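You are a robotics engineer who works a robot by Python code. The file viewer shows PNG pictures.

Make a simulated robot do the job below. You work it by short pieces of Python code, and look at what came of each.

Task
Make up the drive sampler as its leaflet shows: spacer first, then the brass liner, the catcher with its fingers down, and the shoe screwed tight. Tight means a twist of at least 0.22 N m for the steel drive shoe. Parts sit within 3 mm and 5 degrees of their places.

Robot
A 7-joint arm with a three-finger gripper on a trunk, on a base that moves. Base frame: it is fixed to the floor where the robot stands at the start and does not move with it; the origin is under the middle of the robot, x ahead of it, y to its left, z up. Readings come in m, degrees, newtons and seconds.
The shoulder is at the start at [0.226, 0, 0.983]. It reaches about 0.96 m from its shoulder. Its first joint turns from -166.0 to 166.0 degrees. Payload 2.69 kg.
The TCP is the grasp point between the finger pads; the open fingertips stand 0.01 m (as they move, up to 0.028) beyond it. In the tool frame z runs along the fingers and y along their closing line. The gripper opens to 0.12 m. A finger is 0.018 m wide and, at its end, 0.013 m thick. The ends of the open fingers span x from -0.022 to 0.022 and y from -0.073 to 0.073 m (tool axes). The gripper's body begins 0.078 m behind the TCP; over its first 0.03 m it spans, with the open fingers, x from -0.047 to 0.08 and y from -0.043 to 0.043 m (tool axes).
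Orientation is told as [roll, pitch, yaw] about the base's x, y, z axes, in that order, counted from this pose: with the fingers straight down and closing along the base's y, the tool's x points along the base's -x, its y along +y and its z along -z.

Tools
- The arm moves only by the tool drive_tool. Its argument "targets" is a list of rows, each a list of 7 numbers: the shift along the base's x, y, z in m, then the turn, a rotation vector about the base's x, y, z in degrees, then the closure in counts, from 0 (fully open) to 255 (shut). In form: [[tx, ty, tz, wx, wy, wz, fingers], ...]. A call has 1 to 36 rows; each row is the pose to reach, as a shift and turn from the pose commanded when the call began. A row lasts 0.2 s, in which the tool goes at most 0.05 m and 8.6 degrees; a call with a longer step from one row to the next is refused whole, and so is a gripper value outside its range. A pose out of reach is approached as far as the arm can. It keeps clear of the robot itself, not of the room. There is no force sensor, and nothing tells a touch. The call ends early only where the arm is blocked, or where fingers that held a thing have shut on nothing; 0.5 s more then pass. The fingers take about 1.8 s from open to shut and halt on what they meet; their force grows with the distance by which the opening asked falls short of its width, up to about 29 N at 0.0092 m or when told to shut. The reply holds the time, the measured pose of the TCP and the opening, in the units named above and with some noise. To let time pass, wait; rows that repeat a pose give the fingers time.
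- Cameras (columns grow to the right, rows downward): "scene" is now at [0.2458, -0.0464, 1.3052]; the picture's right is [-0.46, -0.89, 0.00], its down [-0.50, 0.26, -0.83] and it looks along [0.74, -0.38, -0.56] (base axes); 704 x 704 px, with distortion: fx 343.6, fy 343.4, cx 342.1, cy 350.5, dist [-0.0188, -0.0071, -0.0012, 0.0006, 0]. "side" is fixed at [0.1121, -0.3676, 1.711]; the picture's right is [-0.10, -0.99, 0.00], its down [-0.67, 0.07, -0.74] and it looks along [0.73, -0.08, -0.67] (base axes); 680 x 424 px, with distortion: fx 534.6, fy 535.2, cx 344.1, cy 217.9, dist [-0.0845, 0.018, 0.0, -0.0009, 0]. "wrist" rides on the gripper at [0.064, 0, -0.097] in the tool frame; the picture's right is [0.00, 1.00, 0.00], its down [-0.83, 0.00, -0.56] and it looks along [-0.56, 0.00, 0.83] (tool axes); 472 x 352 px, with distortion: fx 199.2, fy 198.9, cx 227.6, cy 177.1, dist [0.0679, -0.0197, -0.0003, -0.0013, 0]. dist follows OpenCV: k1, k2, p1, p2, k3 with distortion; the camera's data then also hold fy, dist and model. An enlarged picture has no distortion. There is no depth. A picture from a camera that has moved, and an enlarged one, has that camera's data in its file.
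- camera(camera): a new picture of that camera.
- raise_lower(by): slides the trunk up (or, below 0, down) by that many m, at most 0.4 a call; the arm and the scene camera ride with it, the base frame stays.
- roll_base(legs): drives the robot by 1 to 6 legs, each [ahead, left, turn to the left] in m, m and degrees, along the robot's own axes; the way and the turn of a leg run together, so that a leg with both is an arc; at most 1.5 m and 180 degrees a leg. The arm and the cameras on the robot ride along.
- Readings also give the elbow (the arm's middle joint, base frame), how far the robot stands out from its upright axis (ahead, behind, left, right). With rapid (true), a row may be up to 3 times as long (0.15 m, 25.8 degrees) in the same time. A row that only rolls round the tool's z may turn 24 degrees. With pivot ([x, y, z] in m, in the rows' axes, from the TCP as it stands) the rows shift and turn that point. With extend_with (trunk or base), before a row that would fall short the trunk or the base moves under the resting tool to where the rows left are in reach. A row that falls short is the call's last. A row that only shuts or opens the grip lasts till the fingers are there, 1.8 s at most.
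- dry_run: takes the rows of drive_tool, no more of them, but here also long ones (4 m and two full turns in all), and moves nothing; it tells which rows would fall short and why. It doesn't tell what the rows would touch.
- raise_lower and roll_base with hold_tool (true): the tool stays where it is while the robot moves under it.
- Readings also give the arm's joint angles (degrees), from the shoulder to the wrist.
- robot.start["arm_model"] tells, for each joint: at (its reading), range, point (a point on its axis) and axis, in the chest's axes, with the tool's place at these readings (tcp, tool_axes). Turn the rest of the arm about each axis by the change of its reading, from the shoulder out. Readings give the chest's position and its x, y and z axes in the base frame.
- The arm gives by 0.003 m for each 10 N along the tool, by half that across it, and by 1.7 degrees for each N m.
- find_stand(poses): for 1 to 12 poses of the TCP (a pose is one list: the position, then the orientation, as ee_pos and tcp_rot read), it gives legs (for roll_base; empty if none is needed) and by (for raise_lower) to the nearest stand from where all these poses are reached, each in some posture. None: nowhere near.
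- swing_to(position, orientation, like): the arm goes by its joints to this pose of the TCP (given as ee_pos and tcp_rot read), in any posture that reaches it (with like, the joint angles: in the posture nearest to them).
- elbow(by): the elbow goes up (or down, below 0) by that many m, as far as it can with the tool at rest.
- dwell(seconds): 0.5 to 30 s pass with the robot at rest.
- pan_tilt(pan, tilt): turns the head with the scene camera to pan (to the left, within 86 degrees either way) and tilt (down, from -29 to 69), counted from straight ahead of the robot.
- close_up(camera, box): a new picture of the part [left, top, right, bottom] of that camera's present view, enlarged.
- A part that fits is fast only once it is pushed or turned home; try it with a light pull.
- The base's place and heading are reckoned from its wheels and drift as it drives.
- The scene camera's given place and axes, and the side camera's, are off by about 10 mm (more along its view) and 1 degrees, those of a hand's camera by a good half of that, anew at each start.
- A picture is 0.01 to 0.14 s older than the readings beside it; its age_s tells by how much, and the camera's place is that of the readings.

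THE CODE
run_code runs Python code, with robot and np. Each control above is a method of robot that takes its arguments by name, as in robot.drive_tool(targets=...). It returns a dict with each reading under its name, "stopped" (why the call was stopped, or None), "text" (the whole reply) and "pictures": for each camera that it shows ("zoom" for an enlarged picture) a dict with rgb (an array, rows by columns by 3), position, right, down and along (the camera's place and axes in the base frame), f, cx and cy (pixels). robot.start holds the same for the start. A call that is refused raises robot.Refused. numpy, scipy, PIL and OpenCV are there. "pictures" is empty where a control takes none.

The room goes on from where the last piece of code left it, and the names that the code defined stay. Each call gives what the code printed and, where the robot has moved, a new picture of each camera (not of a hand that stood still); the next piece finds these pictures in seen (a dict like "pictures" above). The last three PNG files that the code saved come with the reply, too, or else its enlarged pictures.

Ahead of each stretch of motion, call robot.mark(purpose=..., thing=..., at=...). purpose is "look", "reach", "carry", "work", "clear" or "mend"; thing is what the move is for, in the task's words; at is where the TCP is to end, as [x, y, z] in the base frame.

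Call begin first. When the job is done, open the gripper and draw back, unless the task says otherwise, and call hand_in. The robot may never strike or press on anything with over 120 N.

Request:
begin()

```text
The code runs in /workdir/runs/start0.
time_s: 0.0
ee_pos: [0.3579, -0.3473, 0.9996]
tcp_rot: [0.0, 0.0, 0.0]
grip_width: 0.12
joint angles: [6.4, 108.6, 60.7, 114.8, 59.6, 106.7, 49.4]
elbow: [0.5565, -0.0674, 1.1155]
trunk travel left (down, up): [-0.56, 0.053]
robot x, y, heading: [-0.0001, -0.0006, -0.0]
stands out: [0.63, 0.306, 0.306, 0.427]
chest position: [0.1272, -0.0002, 0.9829]
chest axes: [[1.0, 0.0, 0.0], [0.0, 1.0, 0.0], [0.0, 0.0, 1.0]]
head pan, tilt: [-27.3, 34.0]
at 0 s; pictures: scene, wrist, side
```

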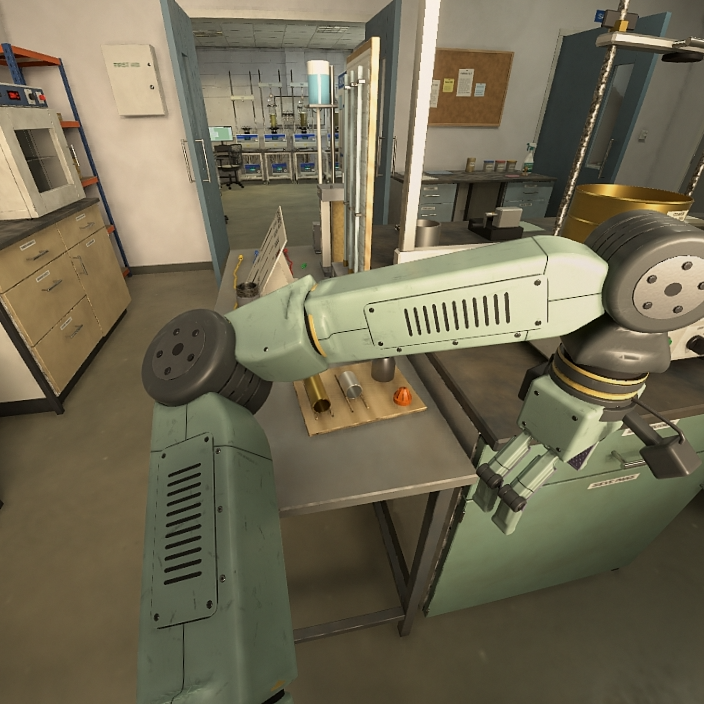

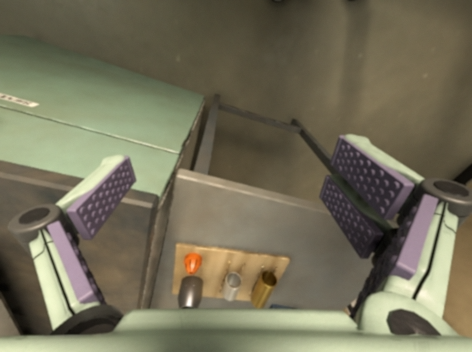

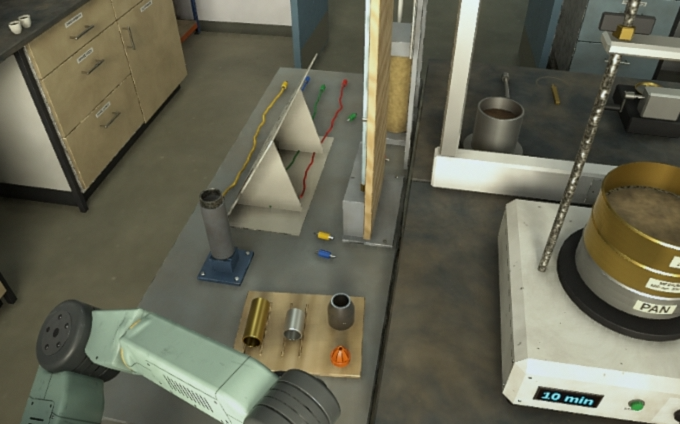

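```python
print(robot.start.keys())
print(robot.start['arm_model'])
for k,v in robot.start['pictures'].items(): print(k,{a:b for a,b in v.items() if a!='rgb'})
r=robot.close_up(camera='side',box=[220,270,380,390])
r2=robot.close_up(camera='side',box=[170,170,290,290])
r3=robot.close_up(camera='side',box=[190,40,370,250])
print({a:b for a,b in r['pictures']['zoom'].items() if a!='rgb'}, r['pictures']['zoom']['rgb'].shape)
```

```text
dict_keys(['stopped', 'text', 'time_s', 'ee_pos', 'tcp_rot', 'grip_width', 'joint angles', 'elbow', 'trunk travel left (down, up)', 'robot x, y, heading', 'stands out', 'chest position', 'chest axes', 'head pan, tilt', 'pictures', 'arm_model'])
{'at': [6.42, 108.65, 60.66, 114.75, 59.57, 106.71, 49.36], 'range': [[-164.0, 164.0], [-66.0, 124.0], [-147.0, 147.0], [2.0, 147.0], [-164.0, 164.0], [-115.0, 115.0], [-172.0, 172.0]], 'point': [[0.1, 0.0, 0.1], [0.1, 0.0, 0.0], [0.2017, -0.0115, 0.0345], [0.43, -0.0681, 0.1315], [0.3845, -0.1677, 0.1817], [0.2317, -0.3455, 0.2522], [0.2317, -0.3455, 0.1822]], 'axis': [[0.0, 0.0, -1.0], [-0.1119, -0.9937, 0.0], [0.9415, -0.106, 0.3198], [0.2222, -0.5181, -0.826], [-0.6242, -0.7264, 0.2878], [0.7584, -0.6518, -0.0003], [-0.0005, 0.0, -1.0]], 'slides': [False, False, False, False, False, False, False], 'tcp': [0.2316, -0.3455, 0.0168], 'tool_axes': [[-1.0, 0.0006, 0.0005], [0.0006, 1.0, 0.0], [-0.0005, 0.0, -1.0]]}
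scene {'position': array([ 0.2458, -0.0464,  1.3052]), 'right': array([-0.4587, -0.8886,  0.    ]), 'down': array([-0.4966,  0.2563, -0.8292]), 'along': array([ 0.7369, -0.3803, -0.5589]), 'f': 343.6, 'cx': 342.1, 'cy': 350.5, 'fy': 343.4, 'dist': array([-0.0188, -0.0071, -0.0012,  0.0006,  0.    ]), 'model': 'radial', 'age_s': 0.107}
wrist {'position': array([ 0.2942, -0.3448,  1.0966]), 'right': array([-3.7e-03,  1.0e+00, -8.0e-04]), 'down': array([0.8322, 0.0035, 0.5544]), 'along': array([ 0.5544,  0.0013, -0.8322]), 'f': 199.2, 'cx': 227.6, 'cy': 177.1, 'fy': 198.9, 'dist': array([ 0.0679, -0.0197, -0.0003, -0.0013,  0.    ]), 'model': 'radial', 'age_s': 0.121}
side {'position': array([ 0.1121, -0.3676,  1.711 ]), 'right': array([-0.105 , -0.9945,  0.    ]), 'down': array([-0.6699,  0.0708, -0.7391]), 'along': array([ 0.735 , -0.0776, -0.6736]), 'f': 534.6, 'cx': 344.1, 'cy': 217.9, 'fy': 535.2, 'dist': array([-0.0845,  0.018 ,  0.    , -0.0009,  0.    ]), 'model': 'radial', 'age_s': 0.135}
{'position': array([ 0.1121, -0.3676,  1.711 ]), 'right': array([-0.105 , -0.9945,  0.    ]), 'down': array([-0.6699,  0.0708, -0.7391]), 'along': array([ 0.735 , -0.0776, -0.6736]), 'f': 1855.0, 'cx': 494.8, 'cy': -180.8, 'age_s': 0.135} (423, 680, 3)
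at 0 s; pictures: 002_zoom.png, 003_zoom.png, 004_zoom.png
```

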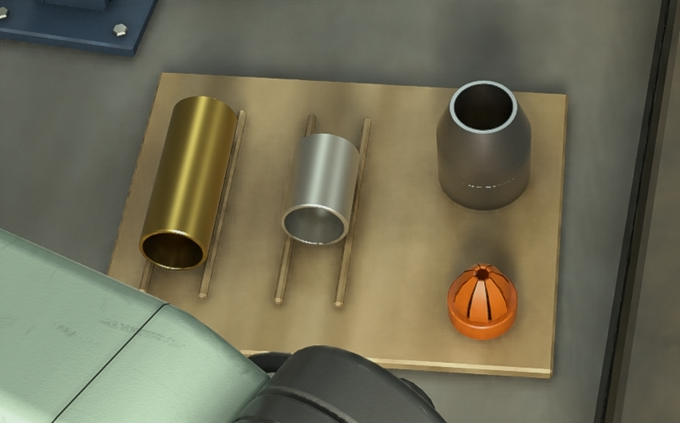

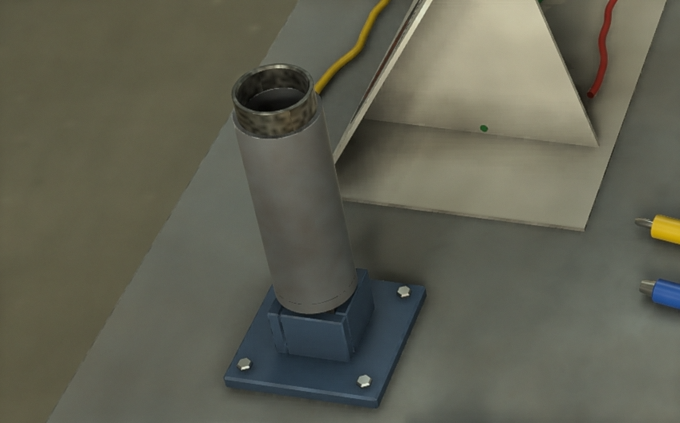

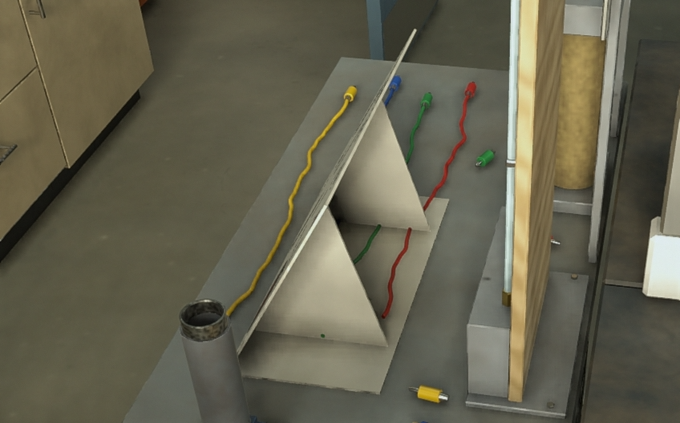

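```python
r=robot.close_up(camera='scene',box=[210,195,330,315])
r2=robot.close_up(camera='scene',box=[290,330,430,450])
r3=robot.close_up(camera='wrist',box=[160,220,310,320])
```

```text
at 0 s; pictures: 005_zoom.png, 006_zoom.png, 007_zoom.png
```

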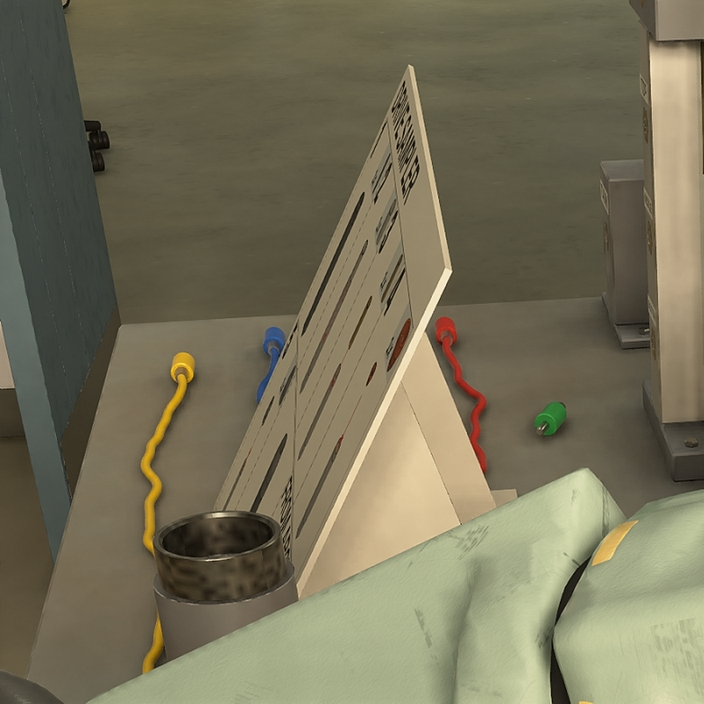

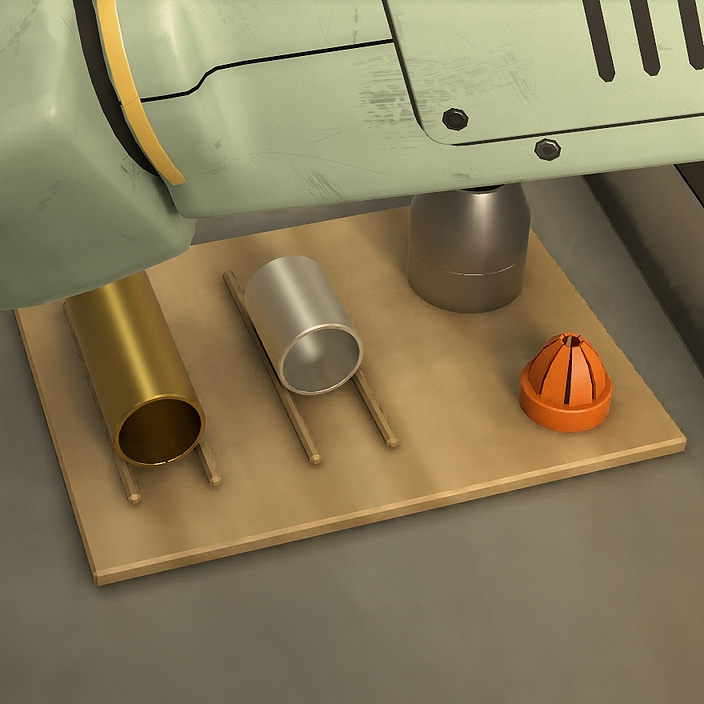

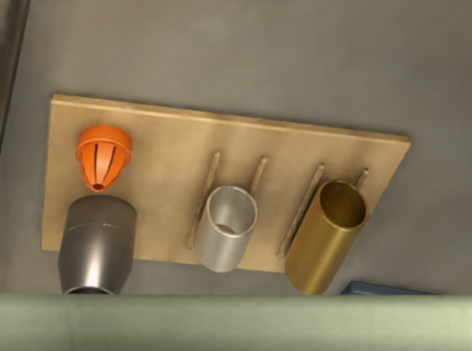

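```python
import cv2
from PIL import Image
from scipy.spatial.transform import Rotation as Rot
from scipy.optimize import least_squares
np.set_printoptions(precision=4,suppress=True,linewidth=150)
def camR(c): 
    M=np.stack([c['right'],c['down'],c['along']],1)
    u,s,vt=np.linalg.svd(M); return u@vt
def ray(c,u,v):
    fy=c.get('fy',c['f'])
    if 'dist' in c and c['dist'] is not None:
        K=np.array([[c['f'],0,c['cx']],[0,fy,c['cy']],[0,0,1]])
        x,y=cv2.undistortPoints(np.array([[[u,v]]],float),K,np.array(c['dist'],float))[0,0]
    else: x,y=(u-c['cx'])/c['f'],(v-c['cy'])/fy
    d=camR(c)@np.array([x,y,1]); return np.array(c['position'],float),d/np.linalg.norm(d)
def proj(c,P):
    P=np.atleast_2d(P); Q=(P-c['position'])@camR(c)
    fy=c.get('fy',c['f'])
    if 'dist' in c and c['dist'] is not None:
        K=np.array([[c['f'],0,c['cx']],[0,fy,c['cy']],[0,0,1]])
        return cv2.projectPoints(Q,np.zeros(3),np.zeros(3),K,np.array(c['dist'],float))[0][:,0]
    return np.stack([Q[:,0]/Q[:,2]*c['f']+c['cx'],Q[:,1]/Q[:,2]*fy+c['cy']],1)
def tri(*obs):
    A=np.zeros((3,3));b=np.zeros(3);rs=[]
    for c,u,v in obs:
        o,d=ray(c,u,v);M=np.eye(3)-np.outer(d,d);A+=M;b+=M@o;rs.append((o,M))
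    p=np.linalg.solve(A,b); return p,np.array([np.linalg.norm(M@(p-o)) for o,M in rs])
def onz(c,u,v,z):
    o,d=ray(c,u,v); return o+d*(z-o[2])/d[2]
def zoom(cam,box): return robot.close_up(camera=cam,box=[int(round(x)) for x in box])['pictures']['zoom']
def save(name,im): Image.fromarray(np.asarray(im).astype(np.uint8)).save(name)
sc_leaf=r['pictures']['zoom']; sc_tray=r2['pictures']['zoom']; wr_tray=r3['pictures']['zoom']
sd_tray=zoom('side',[220,270,380,390]); sd_bar=zoom('side',[170,170,290,290]); sd_leaf=zoom('side',[190,40,370,250])
print('tray near right',tri((sc_tray,686,437),(sd_tray,552,370),(wr_tray,52,95)))
print('tray near left',tri((sc_tray,96,573),(wr_tray,411,141)))
print('catcher tip',tri((sc_tray,571,339),(sd_tray,483,271),(wr_tray,99,186)))
print('spacer near end',tri((sc_tray,320,359),(sd_tray,316,224),(wr_tray,231,211)))
print('liner near end',tri((sc_tray,160,430),(sd_tray,173,249),(wr_tray,343,205)))
print('barrel top',tri((sc_leaf,219,536),(sd_bar,273,88)))
A=tri((sc_leaf,411,66),(sd_leaf,415,30));B=tri((sc_leaf,448,270),(sd_leaf,334,197))
print(A,B)
```

```text
tray near right (array([ 0.6458, -0.4524,  0.8105]), array([0.0121, 0.0043, 0.0086]))
tray near left (array([ 0.6785, -0.2011,  0.821 ]), array([0.0109, 0.0109]))
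catcher tip (array([ 0.6849, -0.418 ,  0.8505]), array([0.0139, 0.0053, 0.0098]))
spacer near end (array([ 0.7353, -0.3284,  0.8374]), array([0.0148, 0.0049, 0.0112]))
liner near end (array([ 0.7254, -0.2492,  0.8389]), array([0.0146, 0.0049, 0.0107]))
barrel top (array([ 0.9861, -0.1836,  0.9969]), array([0.0045, 0.0045]))
(array([ 1.5029, -0.4421,  1.0542]), array([0.0047, 0.0047])) (array([ 1.1109, -0.3256,  1.0478]), array([0.0048, 0.0048]))
at 0 s; pictures: 008_zoom.png, 009_zoom.png, 010_zoom.png
```

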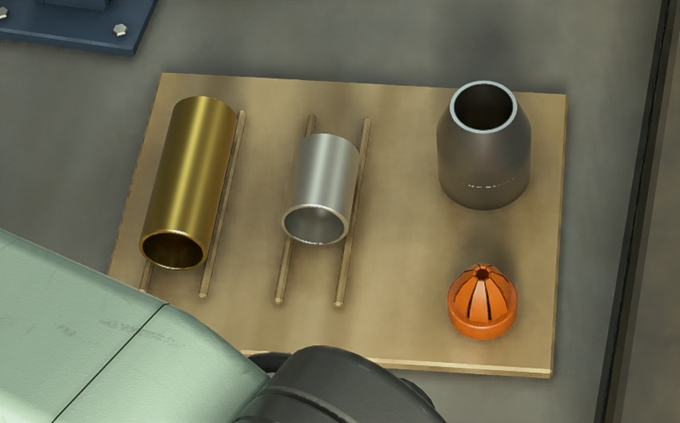

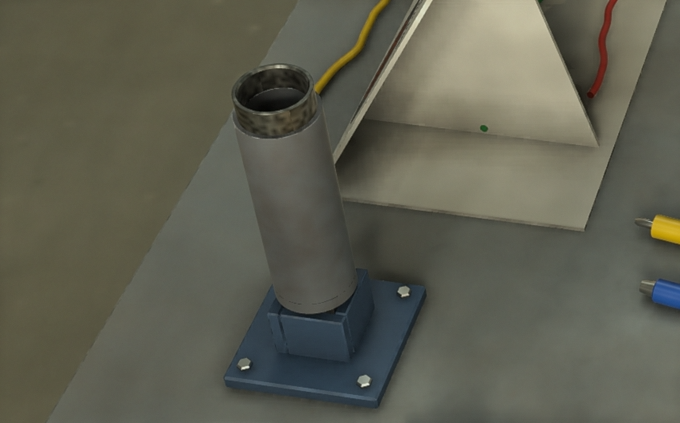

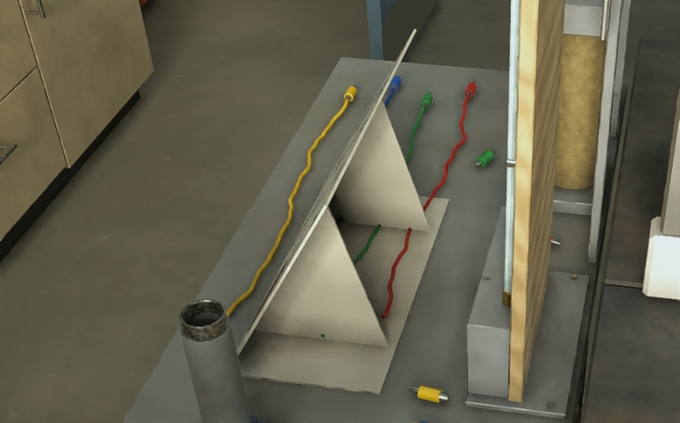

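```python
def rd(c,u,v): return ray(c,u,v)[1]
c=sc_leaf
n1=np.cross(rd(c,408,68),rd(c,214,513)); n2=np.cross(rd(c,444,270),rd(c,297,580))
dn=np.cross(n1,n2); dn/=np.linalg.norm(dn); dn*=-np.sign(dn[2])
PA=onz(c,408,68,1.05); PB=onz(c,444,270,1.05); ex=PB-PA; L=np.linalg.norm(ex); ex/=L
print(dn,ex,L,dn@ex,PA,PB)
ims=[zoom('scene',[210,195,327,312]) for i in range(6)]
S=3000
uu,vv=np.meshgrid(np.arange(-20,L*S+20)/S,np.arange(-20,0.3*S)/S)
P=PA+uu[...,None]*ex+vv[...,None]*dn
acc=0
for c in ims:
    q=proj(c,P.reshape(-1,3)).reshape(uu.shape+(2,)).astype(np.float32)
    acc=acc+cv2.remap(c['rgb'],q[...,0],q[...,1],cv2.INTER_CUBIC).astype(float)
save('leaf.png',np.clip(acc/len(ims)*1.6,0,255))
```

```text
[ 0.2745  0.415  -0.8674] [-0.9584  0.2855  0.    ] 0.42759408722872844 -0.14464795039889955 [ 1.5016 -0.4433  1.05  ] [ 1.0918 -0.3212  1.05  ]
at 0 s; pictures: leaf.png
```

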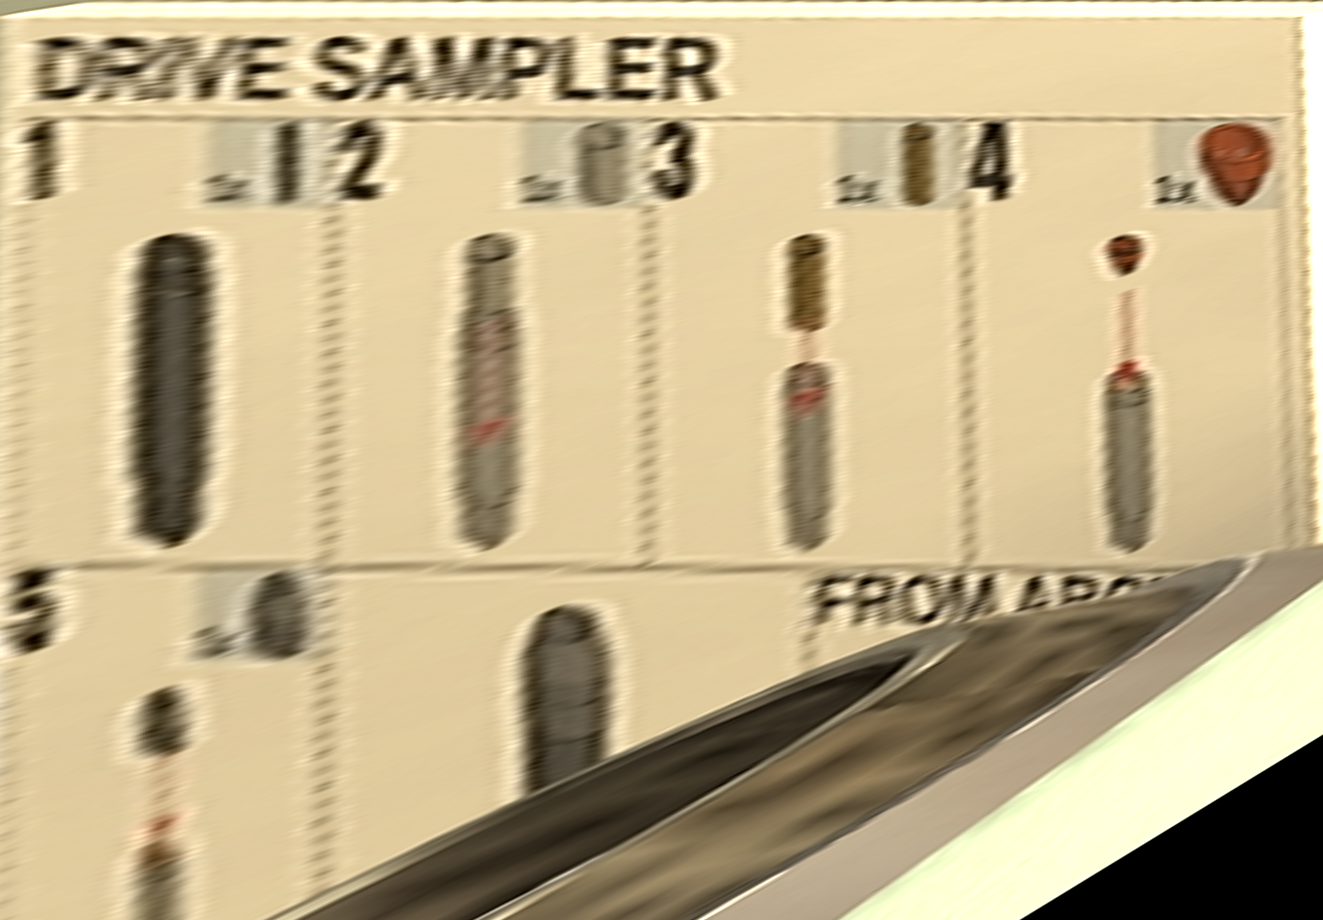

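```python
def zc(cam,P,w):
    c=robot.camera(camera=cam)['pictures'][cam]
    u,v=proj(c,np.array(P))[0]; H,W=c['rgb'].shape[:2]; h=w*H/W
    l=np.clip(u-w/2,0,W-w); t=np.clip(v-h/2,0,H-h)
    return zoom(cam,[l,t,l+w,t+h])
sc_cat=zoom('scene',[375,365,433,423])
sd_cat=zoom('side',[310,338,370,375])
sd_top=zoom('side',[181,182,241,219])
```

```text
at 0 s; pictures: 017_zoom.png, 018_zoom.png, 019_zoom.png
```

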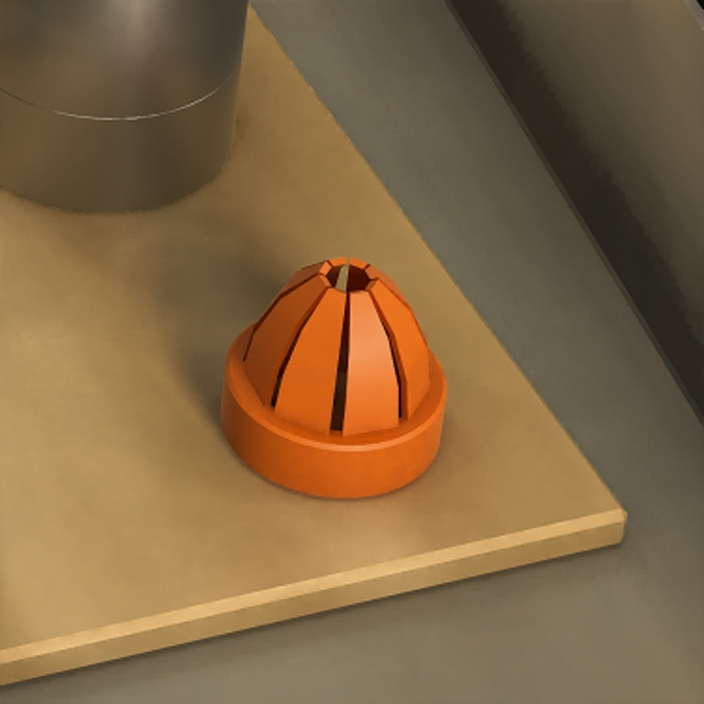

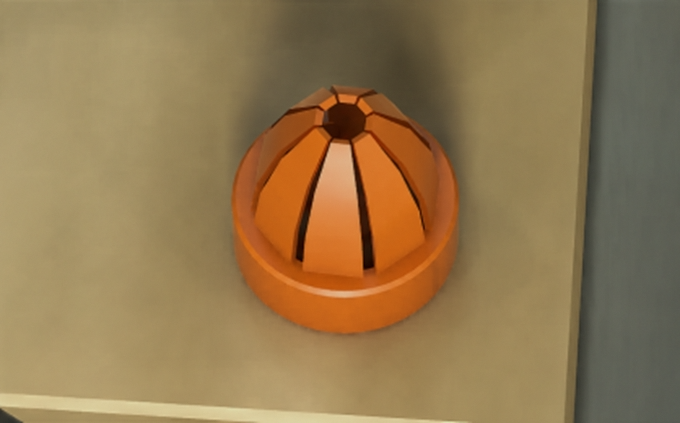

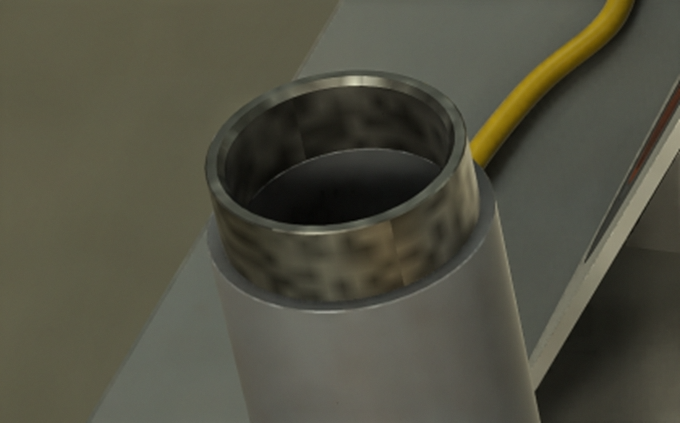

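```python
sd_sp=zoom('side',[235,290,325,352])
sd_shoe=zoom('side',[306,288,376,334])
sc_sp=zoom('scene',[300,360,375,425])
for n in ['sd_sp','sd_shoe','sc_sp','sd_cat','sc_cat','sd_top']: print(n,globals()[n]['f'])
```

```text
sd_sp 3594.7
sd_shoe 4882.8
sc_sp 3218.8
sd_cat 6005.6
sc_cat 4154.6
sd_top 5971.2
at 0 s; pictures: 020_zoom.png, 021_zoom.png, 022_zoom.png
```

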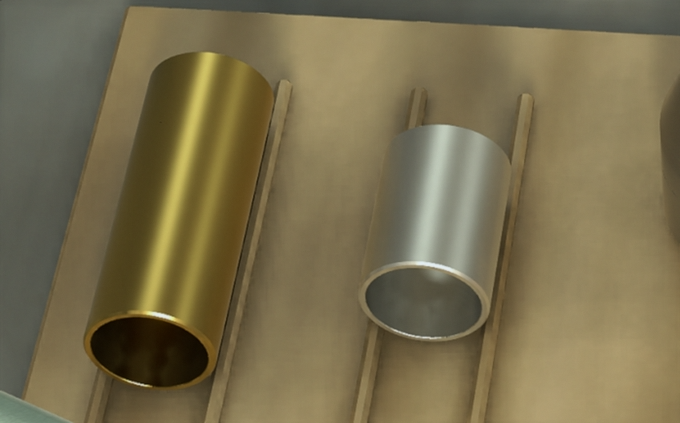

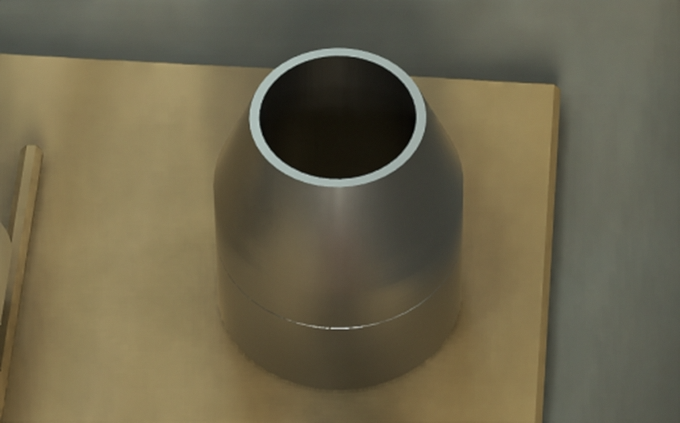

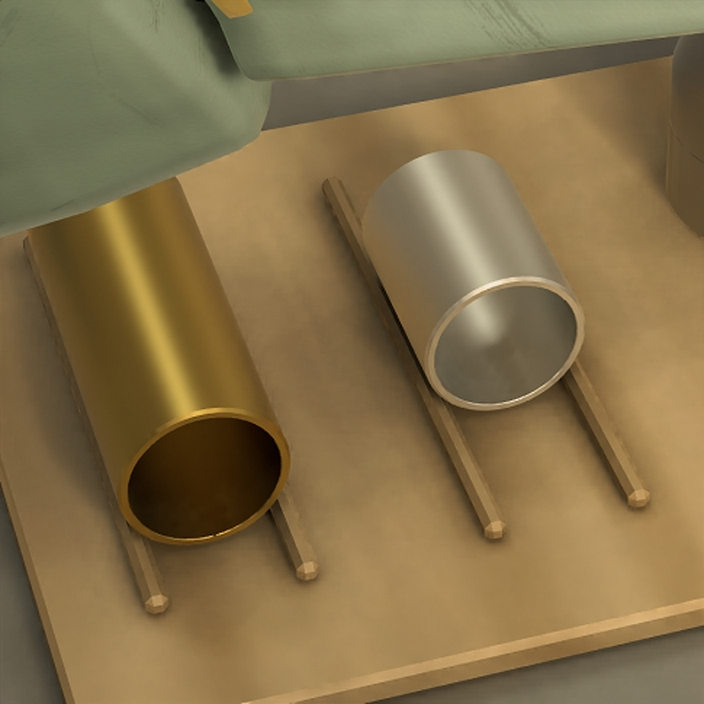

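```python
S0=robot.start['pictures']
def adj(c,p):
    c=dict(c); R=camR(c)
    c['position']=np.array(c['position'])+R@p[:3]; R=R@Rot.from_rotvec(p[3:6]).as_matrix()
    c['right'],c['down'],c['along']=R.T; return c
obs={
 'r1n':[('scene',sc_sp,156,603),('wrist',wr_tray,366,171)],
 'r2n':[('scene',sc_sp,307,570),('side',sd_tray,203,295),('wrist',wr_tray,322,167)],
 'r3n':[('scene',sc_sp,495,528),('side',sd_tray,279,300),('wrist',wr_tray,264,159)],
 'r4n':[('scene',sc_sp,638,496),('side',sd_tray,338,304),('wrist',wr_tray,218,153)],
 'r3f':[('scene',sc_sp,331,187),('side',sd_sp,418,94)],
 'r2f':[('side',sd_sp,285,86),('wrist',wr_tray,279,256)],
 'r4f':[('side',sd_sp,526,100),('wrist',wr_tray,190,246)],
 'cat':[('scene',sc_cat,347,275),('side',sd_cat,345,120),('wrist',wr_tray,99,186)],
 'spn':[('scene',sc_sp,505,343),('side',sd_sp,425,302),('wrist',wr_tray,231,211)],
 'lin':[('scene',sc_sp,204,477),('side',sd_sp,150,350),('wrist',wr_tray,343,205)],
 'bar':[('scene',sc_leaf,219,536),('side',sd_top,336,152)],
 'A':[('scene',sc_leaf,411,66),('side',sd_leaf,415,30)],
 'yel':[('scene',sc_leaf,182,366),('side',sd_leaf,350,93)],
 'red':[('scene',sc_leaf,446,329),('side',sd_leaf,471,89)],
 'grn':[('scene',sc_leaf,552,418),('side',sd_leaf,486,158)],
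 'tfl':[('scene',sc_leaf,121,324),('side',sd_leaf,341,57)],
 'tnr':[('scene',S0['scene'],477,474),('wrist',S0['wrist'],177,175)],
}
names=list(obs); cams=['scene','side','wrist']
sig={'scene':np.r_[.006,.006,.01,[np.radians(.6)]*3],'side':np.r_[.006,.006,.01,[np.radians(.6)]*3],'wrist':np.r_[.0035,.0035,.005,[np.radians(.35)]*3]}
def res(x):
    cp={k:x[6*i:6*i+6] for i,k in enumerate(cams)}; P=dict(zip(names,x[18:].reshape(-1,3))); r=[]
    for k in cams: r+=list(cp[k]/sig[k])
    for n in names:
        for k,c,u,v in obs[n]:
            r+=list((proj(adj(c,cp[k]),P[n])[0]-[u,v])/1.5)
    zs=np.array([P[n][2] for n in names if n[0]=='r' and n!='red']); r+=list((zs-zs.mean())/0.0003)
    return np.array(r)
x0=np.r_[np.zeros(18),np.concatenate([tri(*[o[1:] for o in obs[n]])[0] for n in names])]
s=least_squares(res,x0,x_scale=0.01); CP={k:s.x[6*i:6*i+6] for i,k in enumerate(cams)}
print(s.cost,{k:np.r_[v[:3],np.degrees(v[3:])] for k,v in CP.items()})
PT=dict(zip(names,s.x[18:].reshape(-1,3)))
for n in names: print(n,PT[n])
```

```text
7.163735779475662 {'scene': array([-0.001 , -0.0127,  0.0008,  0.4428, -0.0437,  0.2648]), 'side': array([-0.0003,  0.0024,  0.0024,  0.2078, -0.1593,  0.1623]), 'wrist': array([ 0.0007, -0.0032,  0.0023,  0.3628, -0.0875, -0.2479])}
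r1n [ 0.719  -0.2306  0.8207]
r2n [ 0.713  -0.2637  0.8207]
r3n [ 0.7054 -0.3059  0.8207]
r4n [ 0.6994 -0.3388  0.8207]
r3f [ 0.8315 -0.3282  0.8208]
r2f [ 0.8393 -0.2866  0.8207]
r4f [ 0.8255 -0.3612  0.8207]
cat [ 0.6886 -0.4178  0.8525]
spn [ 0.7413 -0.3281  0.8377]
lin [ 0.7329 -0.249   0.8376]
bar [ 0.9603 -0.1839  1.0246]
A [ 1.458  -0.4337  1.0822]
yel [ 1.7778 -0.334   0.8263]
red [ 1.7697 -0.5408  0.8261]
grn [ 1.5496 -0.5412  0.8229]
tfl [ 1.9303 -0.32    0.8185]
tnr [ 0.4821 -0.4324  0.8008]
at 0 s; pictures: none, as the robot has not moved
```

```python
def A_(k,c): return adj(c,CP[k])
def depth(c,P): return ((P-c['position'])@camR(c))[2]
def onaxis(c,u,v,P0,d):
    o,r=ray(c,u,v); t=np.linalg.lstsq(np.stack([d,-r],1),o-P0,rcond=None)[0]; return t[0],np.linalg.norm(P0+d*t[0]-o-r*t[1])
def circ(C,ax,r,n=90):
    ax=np.array(ax,float);ax/=np.linalg.norm(ax); a=np.cross(ax,[0.3,0.5,0.81]);a/=np.linalg.norm(a);b=np.cross(ax,a);t=np.linspace(0,2*np.pi,n,endpoint=False)
    return np.array(C)+r*(np.cos(t)[:,None]*a+np.sin(t)[:,None]*b)
def draw(c,Ps,col=(0,255,0),im=None):
    im=c['rgb'].copy() if im is None else im
    for P in Ps:
        for q in proj(c,P): 
            if np.all(np.abs(q)<1e4): cv2.circle(im,(int(round(q[0]*16)),int(round(q[1]*16))),14,col,-1,cv2.LINE_AA,4)
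    return im
Z=np.array([0,0,1.])
c=A_('side',sd_cat)
print('cat ring dia',226/c['f']*depth(c,PT['cat']-[0,0,.025]))
c=A_('side',sd_top);print('neck od',260/c['f']*depth(c,PT['bar']),'id',228/c['f']*depth(c,PT['bar']))
c=A_('side',sd_sp);print('spacer od',132/c['f']*depth(c,PT['spn']),'liner',134/c['f']*depth(c,PT['lin']))
tax=PT['r3f']-PT['r3n'];tax[2]=0;tax/=np.linalg.norm(tax);print(tax,np.degrees(np.arctan2(tax[1],tax[0])))
zt=0.8187
print('tray corners',[onz(A_('side',sd_tray),u,v,zt) for u,v in [(162,73),(566,95),(551,369)]],onz(A_('scene',sc_tray),96,573,zt),onz(A_('scene',sc_tray),686,437,zt))
sd0=A_('side',S0['side']);sc0=A_('scene',S0['scene'])
print('table left edge',[onz(sd0,u,v,0.81) for u,v in [(139,307),(200,204),(279,68)]])
print('table near edge',[onz(sc0,u,v,0.81) for u,v in [(281,509),(477,474)]])
print('table right edge',[onz(sd0,u,v,0.81) for u,v in [(368,420),(392,260)]])
print('stand',[onz(A_('side',sd_bar),u,v,0.818) for u,v in [(224,378),(379,400),(426,286)]])
cat=PT['cat'].copy()
ims=[]
for k,c in [('side',sd_cat),('scene',sc_cat)]:
    ims.append(draw(A_(k,c),[circ([cat[0],cat[1],zt],Z,.019),circ([cat[0],cat[1],zt+.012],Z,.019),circ([cat[0],cat[1],zt+.012],Z,.016)]))
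save('a.png',ims[0]);save('b.png',ims[1])
c=A_('side',sd_sp)
save('c.png',draw(c,[circ(PT['spn'],tax,.019),circ(PT['spn']+tax*.055,tax,.019),circ(PT['lin'],tax,.019),circ(PT['lin']+tax*.1,tax,.019)]))
```

```text
cat ring dia 0.038363524845185154
neck od 0.04659447521643568 id 0.04085977057441282
spacer od 0.03836358590827676 liner 0.03849449162140162
[ 0.9847 -0.1742  0.    ] -10.03348598349527
tray corners [array([ 0.8786, -0.2368,  0.8187]), array([ 0.8341, -0.4838,  0.8187]), array([ 0.648 , -0.4506,  0.8187])] [ 0.6911 -0.2025  0.8187] [ 0.6463 -0.4499  0.8187]
table left edge [array([ 0.8645, -0.0013,  0.81  ]), array([ 1.1935, -0.1017,  0.81  ]), array([ 1.9395, -0.3164,  0.81  ])]
table near edge [array([ 0.574 , -0.1045,  0.81  ]), array([ 0.4787, -0.4262,  0.81  ])]
table right edge [array([ 0.5617, -0.454 ,  0.81  ]), array([ 0.9435, -0.5624,  0.81  ])]
stand [array([ 0.9304, -0.1209,  0.818 ]), array([ 0.9014, -0.2191,  0.818 ]), array([ 0.9982, -0.2463,  0.818 ])]
at 0 s; pictures: a.png, b.png, c.png
```

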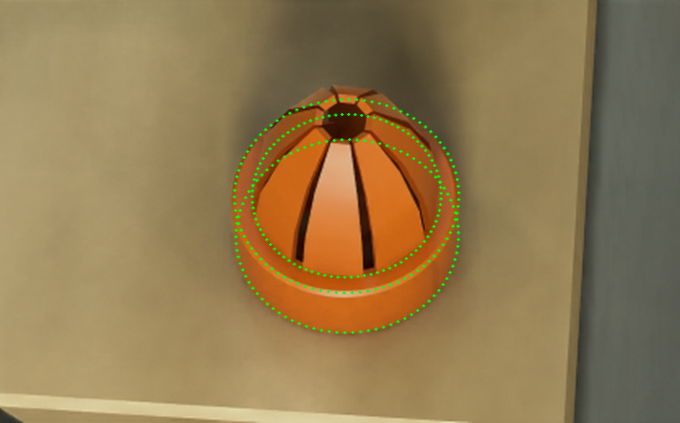

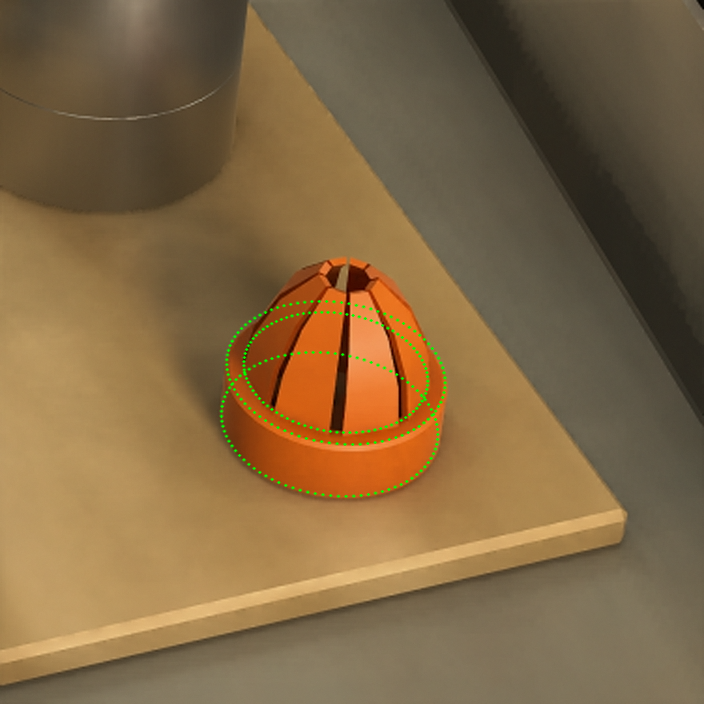

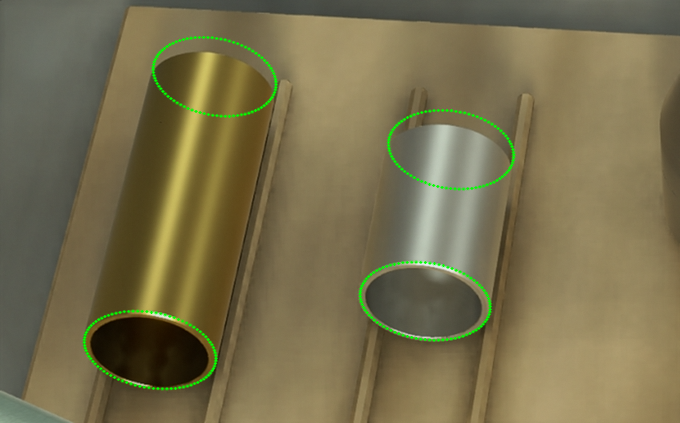

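```python
AM=robot.start['arm_model']; q0=np.array(AM['at']); QR=np.array(AM['range']); JP=np.array(AM['point']); JA=np.array(AM['axis']); JA/=np.linalg.norm(JA,axis=1)[:,None]
T0=np.array(AM['tool_axes']).T; u_,s_,v_=np.linalg.svd(T0);T0=u_@v_
def rodr(a,t):
    K=np.array([[0,-a[2],a[1]],[a[2],0,-a[0]],[-a[1],a[0],0]]);return np.eye(3)+np.sin(t)*K+(1-np.cos(t))*K@K
def fk(q,chest=(0.1272,0,0.9829),head=0):
    R=rodr([0,0,1],np.radians(head));p=np.array(chest,float);pts=[];axs=[]
    for i in range(7):
        pts.append(R@JP[i]+p);axs.append(R@JA[i]);Ri=rodr(JA[i],np.radians(q[i]-q0[i]));p=p+R@(JP[i]-Ri@JP[i]);R=R@Ri
    return R@np.array(AM['tcp'])+p,R@T0,np.array(pts),np.array(axs)
RB=np.diag([-1.,1,-1])
def R_of(rpy): return Rot.from_euler('xyz',rpy,degrees=True).as_matrix()@RB
def rpy_of(R): return Rot.from_matrix(R@RB).as_euler('xyz',degrees=True)
print(fk(np.zeros(7)))
c=A_('side',sd_shoe)
b=onz(c,341,391,zt); d=b-c['position'];d[2]=0;d/=np.linalg.norm(d)
rs=249/c['f']*depth(c,b+d*.027+[0,0,.035])/2; shoe=b+d*rs; print('shoe',shoe,rs,onaxis(c,338,117,shoe,Z))
h=onaxis(c,338,117,shoe,Z)[0]
save('a.png',draw(c,[circ(shoe,Z,rs),circ(shoe+Z*.018,Z,rs),circ(shoe+Z*.037,Z,rs),circ(shoe+Z*h,Z,.019)]))
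c=A_('side',sd_bar);B=PT['bar']
save('b.png',draw(c,[circ(B,Z,.0233),circ(B-Z*.017,Z,.0265),circ(B-Z*.155,Z,.0265)]))
g=zoom('scene',[460,330,700,570]); save('c.png',g['rgb'])
```

```text
(array([0.2271, 0.    , 0.0275]), array([[-1.    ,  0.0001, -0.0001],
       [ 0.0001,  1.    ,  0.0001],
       [ 0.0001,  0.0001, -1.    ]]), array([[ 0.2272,  0.    ,  1.0829],
       [ 0.2272,  0.    ,  0.9829],
       [ 0.2272, -0.    ,  0.8749],
       [ 0.2624,  0.    ,  0.6229],
       [ 0.2272, -0.    ,  0.5077],
       [ 0.2271,  0.    ,  0.2629],
       [ 0.2272, -0.    ,  0.1929]]), array([[ 0.    ,  0.    , -1.    ],
       [-0.0001, -1.    ,  0.    ],
       [ 0.    ,  0.    , -1.    ],
       [-0.0001, -1.    ,  0.    ],
       [ 0.    ,  0.0001, -1.    ],
       [-0.0002, -1.    , -0.    ],
       [-0.0001,  0.0001, -1.    ]]))
shoe [ 0.7812 -0.4279  0.8187] 0.027299919960634772 (np.float64(0.06090070222810013), np.float64(0.00011331349310866853))
at 0 s; pictures: a.png, b.png, c.png
```

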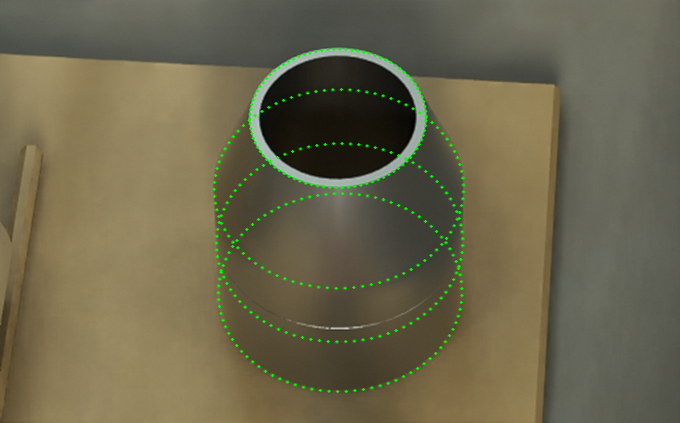

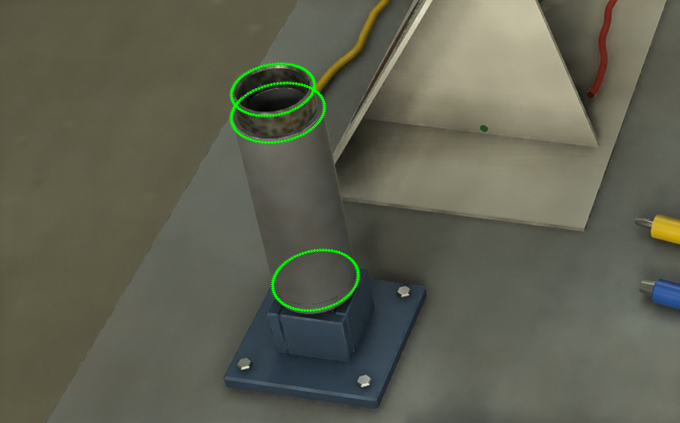

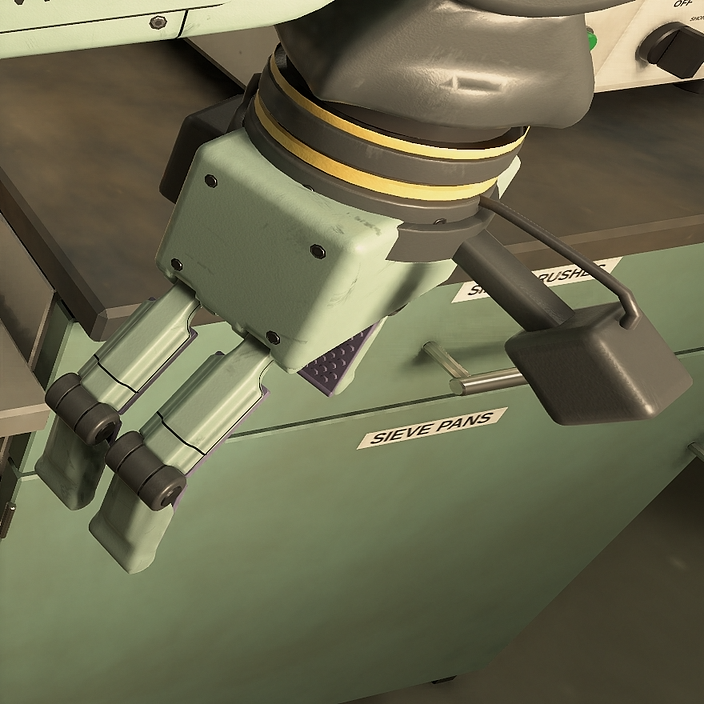

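```python
def Rt(az,p,roll=0):
    a,p=np.radians([az,p]); x=np.array([np.sin(p)*np.cos(a),np.sin(p)*np.sin(a),np.cos(p)]); z=np.array([np.cos(p)*np.cos(a),np.cos(p)*np.sin(a),-np.sin(p)])
    return np.stack([x,np.cross(z,x),z],1)@rodr([0,0,1],np.radians(roll))
print('board base',[onz(sd0,u,v,0.81) for u,v in [(342,241),(392,248)]], 'easel',[onz(sd0,u,v,0.81) for u,v in [(230,226),(299,236)]])
print('plugs',[onz(sd0,u,v,0.815) for u,v in [(325,254),(324,236)]],'shaker',[onz(sd0,u,v,0.9) for u,v in [(503,395),(520,405)]])
def ik(q,P,R,chest,head,n=12,k=0.25):
    q=np.array(q,float)
    mid=QR.mean(1);half=(QR[:,1]-QR[:,0])/2
    for it in range(n):
        p,Rq,pts,axs=fk(q,chest,head)
        e=np.r_[P-p,0.3*Rot.from_matrix(R@Rq.T).as_rotvec()]
        J=np.vstack([np.cross(axs,p-pts).T,0.3*axs.T])
        Ji=J.T@np.linalg.inv(J@J.T+1e-5*np.eye(6))
        g=-((q-mid)/half)**7*k*(it<n-3)
        dq=Ji@e+(np.eye(7)-Ji@J)@g
        q=np.clip(q+np.degrees(dq*min(1,0.3/np.abs(dq).max())),QR[:,0],QR[:,1])
    p,Rq,pts,axs=fk(q,chest,head)
    return q,np.linalg.norm(np.r_[P-p,0.3*Rot.from_matrix(R@Rq.T).as_rotvec()]),pts
def simseq(base,seq,q,dz=0,verbose=True):
    h=np.radians(base[2]);chest=(base[0]+.1272*np.cos(h),base[1]+.1272*np.sin(h),.9829+dz)
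    p,R,_,_=fk(q,chest,base[2]); cur=np.r_[p,seq[0]+base[2],90]; worst=[]
    for name,*t in seq[1:]:
        t=np.array(t,float);m=1e9;em=0;ez=9
        for s in np.linspace(0,1,13)[1:]:
            w=cur+(t-cur)*s; q,e,pts=ik(q,w[:3],Rt(w[3],w[4]),chest,base[2],n=7)
            m=min(m,np.minimum(q-QR[:,0],QR[:,1]-q).min());em=max(em,e);ez=min(ez,pts[3][2])
        cur=t
        if verbose: print(f'{name:8s}',q.round(0),'marg %.0f err %.3f elbz %.2f'%(m,em,ez),pts[3].round(2))
seq=[('sp',.76,-.33,.85,-10,90),('ins',.945,-.185,1.07,5,0),('lin',.77,-.255,.85,-10,90),('ins',.945,-.185,1.1,5,0),('cat',.695,-.418,.85,-10,105),('lay',.73,-.326,.85,-10,25),('re',.77,-.33,.86,-10,125),('cins',.95,-.184,1.08,-10,64),('shoe',.78,-.428,.86,-10,90),('scr',.96,-.184,1.09,-10,90)]
for base in [(0.2,0,0),(0.18,-0.1,-16)]:
  for a0 in [180,-180]:
    print(base,a0);simseq(base,[a0]+seq,q0)
```

```text
board base [array([ 1.018 , -0.4542,  0.81  ]), array([ 0.9818, -0.569 ,  0.81  ])] easel [array([ 1.1004, -0.1842,  0.81  ]), array([ 1.0464, -0.3527,  0.81  ])]
plugs [array([ 0.9747, -0.4102,  0.815 ]), array([ 1.0347, -0.4125,  0.815 ])] shaker [array([ 0.5341, -0.6751,  0.9   ]), array([ 0.5128, -0.6975,  0.9   ])]
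(0.2, 0, 0) 180
sp       [ -6.  85.  70. 109.  89. 110. 172.] marg 0 err 0.505 elbz 0.96 [0.79 0.01 0.96]
ins      [-10. 124. 114. 129. 123.  99. 172.] marg 0 err 0.498 elbz 0.99 [0.73 0.02 1.17]
lin      [-23.  90.  73. 117.  82. 102. 172.] marg 0 err 0.541 elbz 0.99 [0.77 0.11 0.99]
ins      [-14. 124. 108. 127. 122. 100. 172.] marg 0 err 0.521 elbz 1.00 [0.73 0.04 1.17]
cat      [  7.  81.  66.  95.  82. 110. 172.] marg 0 err 0.487 elbz 0.94 [ 0.78 -0.08  0.94]
lay      [ 23. 124. 124. 140. 114.  92. 172.] marg 0 err 0.478 elbz 0.94 [ 0.7  -0.15  1.17]
re       [  6.  70.  51.  75.  71. 115. 172.] marg 0 err 0.548 elbz 0.88 [ 0.77 -0.06  0.88]
cins     [-27. 111.  64.  96.  93. 104. 172.] marg 0 err 0.775 elbz 0.91 [0.74 0.12 1.13]
shoe     [  5.  92.  74.  89.  88. 105. 172.] marg 0 err 0.667 elbz 1.00 [ 0.78 -0.07  1.  ]
scr      [  9. 113.  63.  17.  82. 115. 172.] marg 0 err 0.843 elbz 1.01 [ 0.74 -0.08  1.14]
(0.2, 0, 0) -180
sp       [-11. 105.  85. 108.  75.  90. -88.] marg 12 err 0.000 elbz 1.08 [0.78 0.03 1.08]
ins      [ -34.  116.   86.  131.  155.  101. -104.] marg 8 err 0.000 elbz 1.09 [0.72 0.15 1.14]
lin      [-23. 102.  81. 116.  76.  92. -84.] marg 10 err 0.000 elbz 1.06 [0.76 0.11 1.06]
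ins      [ -35.  116.   81.  130.  152.  100. -100.] marg 8 err 0.000 elbz 1.08 [0.71 0.15 1.15]
cat      [  5. 100.  86.  93.  65.  94. -90.] marg 9 err 0.000 elbz 1.05 [ 0.78 -0.07  1.05]
lay      [   7.  114.  107.  141.  131.  110. -138.] marg 5 err 0.000 elbz 1.06 [ 0.75 -0.07  1.12]
re       [ -4. 101.  92.  80.  46. 103. -70.] marg 7 err 0.000 elbz 1.05 [ 0.78 -0.01  1.05]
cins     [-31. 114.  64.  93.  86.  99. -57.] marg 10 err 0.000 elbz 1.07 [0.72 0.14 1.14]
shoe     [  5. 103.  87.  88.  77.  93. -84.] marg 11 err 0.000 elbz 1.07 [ 0.77 -0.07  1.07]
scr      [-16. 121.  80.  60.  67. 113. -41.] marg 2 err 0.000 elbz 1.08 [0.73 0.05 1.17]
(0.18, -0.1, -16) 180
sp       [-40.  75.  62. 117.  83. 115. 172.] marg 0 err 0.557 elbz 0.91 [ 0.73 -0.05  0.91]
ins      [-62. 124. 102. 137. 136.  81. 172.] marg 0 err 0.562 elbz 0.94 [0.63 0.03 1.18]
lin      [-63.  84.  68. 122.  80. 108. 172.] marg 0 err 0.653 elbz 0.96 [0.67 0.08 0.96]
ins      [-70. 124.  95. 135. 134.  76. 172.] marg 0 err 0.612 elbz 0.96 [0.6  0.06 1.18]
cat      [-30.  71.  60. 112.  77. 115. 172.] marg 0 err 0.559 elbz 0.88 [ 0.74 -0.11  0.88]
lay      [-18. 124. 130. 147. 138.  90. 172.] marg 0 err 0.501 elbz 0.88 [ 0.71 -0.18  1.17]
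re       [-22.  65.  45.  71.  59. 115. 172.] marg 0 err 0.597 elbz 0.86 [ 0.74 -0.15  0.86]
cins     [-18. 108.  43.  19.  66. 115. 169.] marg 0 err 0.948 elbz 0.92 [ 0.73 -0.18  1.12]
shoe     [-35.  86.  69. 108.  87. 110. 172.] marg 0 err 0.956 elbz 0.97 [ 0.75 -0.08  0.97]
scr      [-18. 113.  58.  10.  78. 115. 172.] marg 0 err 0.924 elbz 0.97 [ 0.72 -0.18  1.14]
(0.18, -0.1, -16) -180
sp       [-54. 104.  81. 122.  73.  90. -75.] marg 13 err 0.000 elbz 1.08 [0.69 0.03 1.08]
ins      [-79. 103.  78. 137. 163.  80. -92.] marg 1 err 0.000 elbz 1.07 [0.59 0.13 1.07]
lin      [-66. 102.  79. 125.  74.  92. -66.] marg 7 err 0.000 elbz 1.06 [0.65 0.09 1.06]
ins      [-79. 103.  73. 136. 158.  80. -88.] marg 6 err 0.000 elbz 1.07 [0.59 0.13 1.07]
cat      [-37. 102.  83. 113.  62.  93. -84.] marg 9 err 0.000 elbz 1.06 [ 0.74 -0.07  1.06]
lay      [ -51.  111.  103.  147.  152.  103. -125.] marg 0 err 0.157 elbz 1.07 [0.69 0.01 1.11]
re       [-42. 105.  94.  94.  46. 105. -59.] marg 0 err 0.133 elbz 1.07 [ 0.73 -0.04  1.07]
cins     [-66. 111.  62.  93.  83.  95. -39.] marg 11 err 0.000 elbz 1.10 [0.63 0.07 1.13]
shoe     [-37. 104.  83. 108.  75.  92. -78.] marg 14 err 0.000 elbz 1.07 [ 0.74 -0.07  1.07]
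scr      [-49. 121.  79.  60.  67. 113. -25.] marg 2 err 0.000 elbz 1.08 [ 0.67 -0.02  1.17]
at 0 s; pictures: none, as the robot has not moved
```

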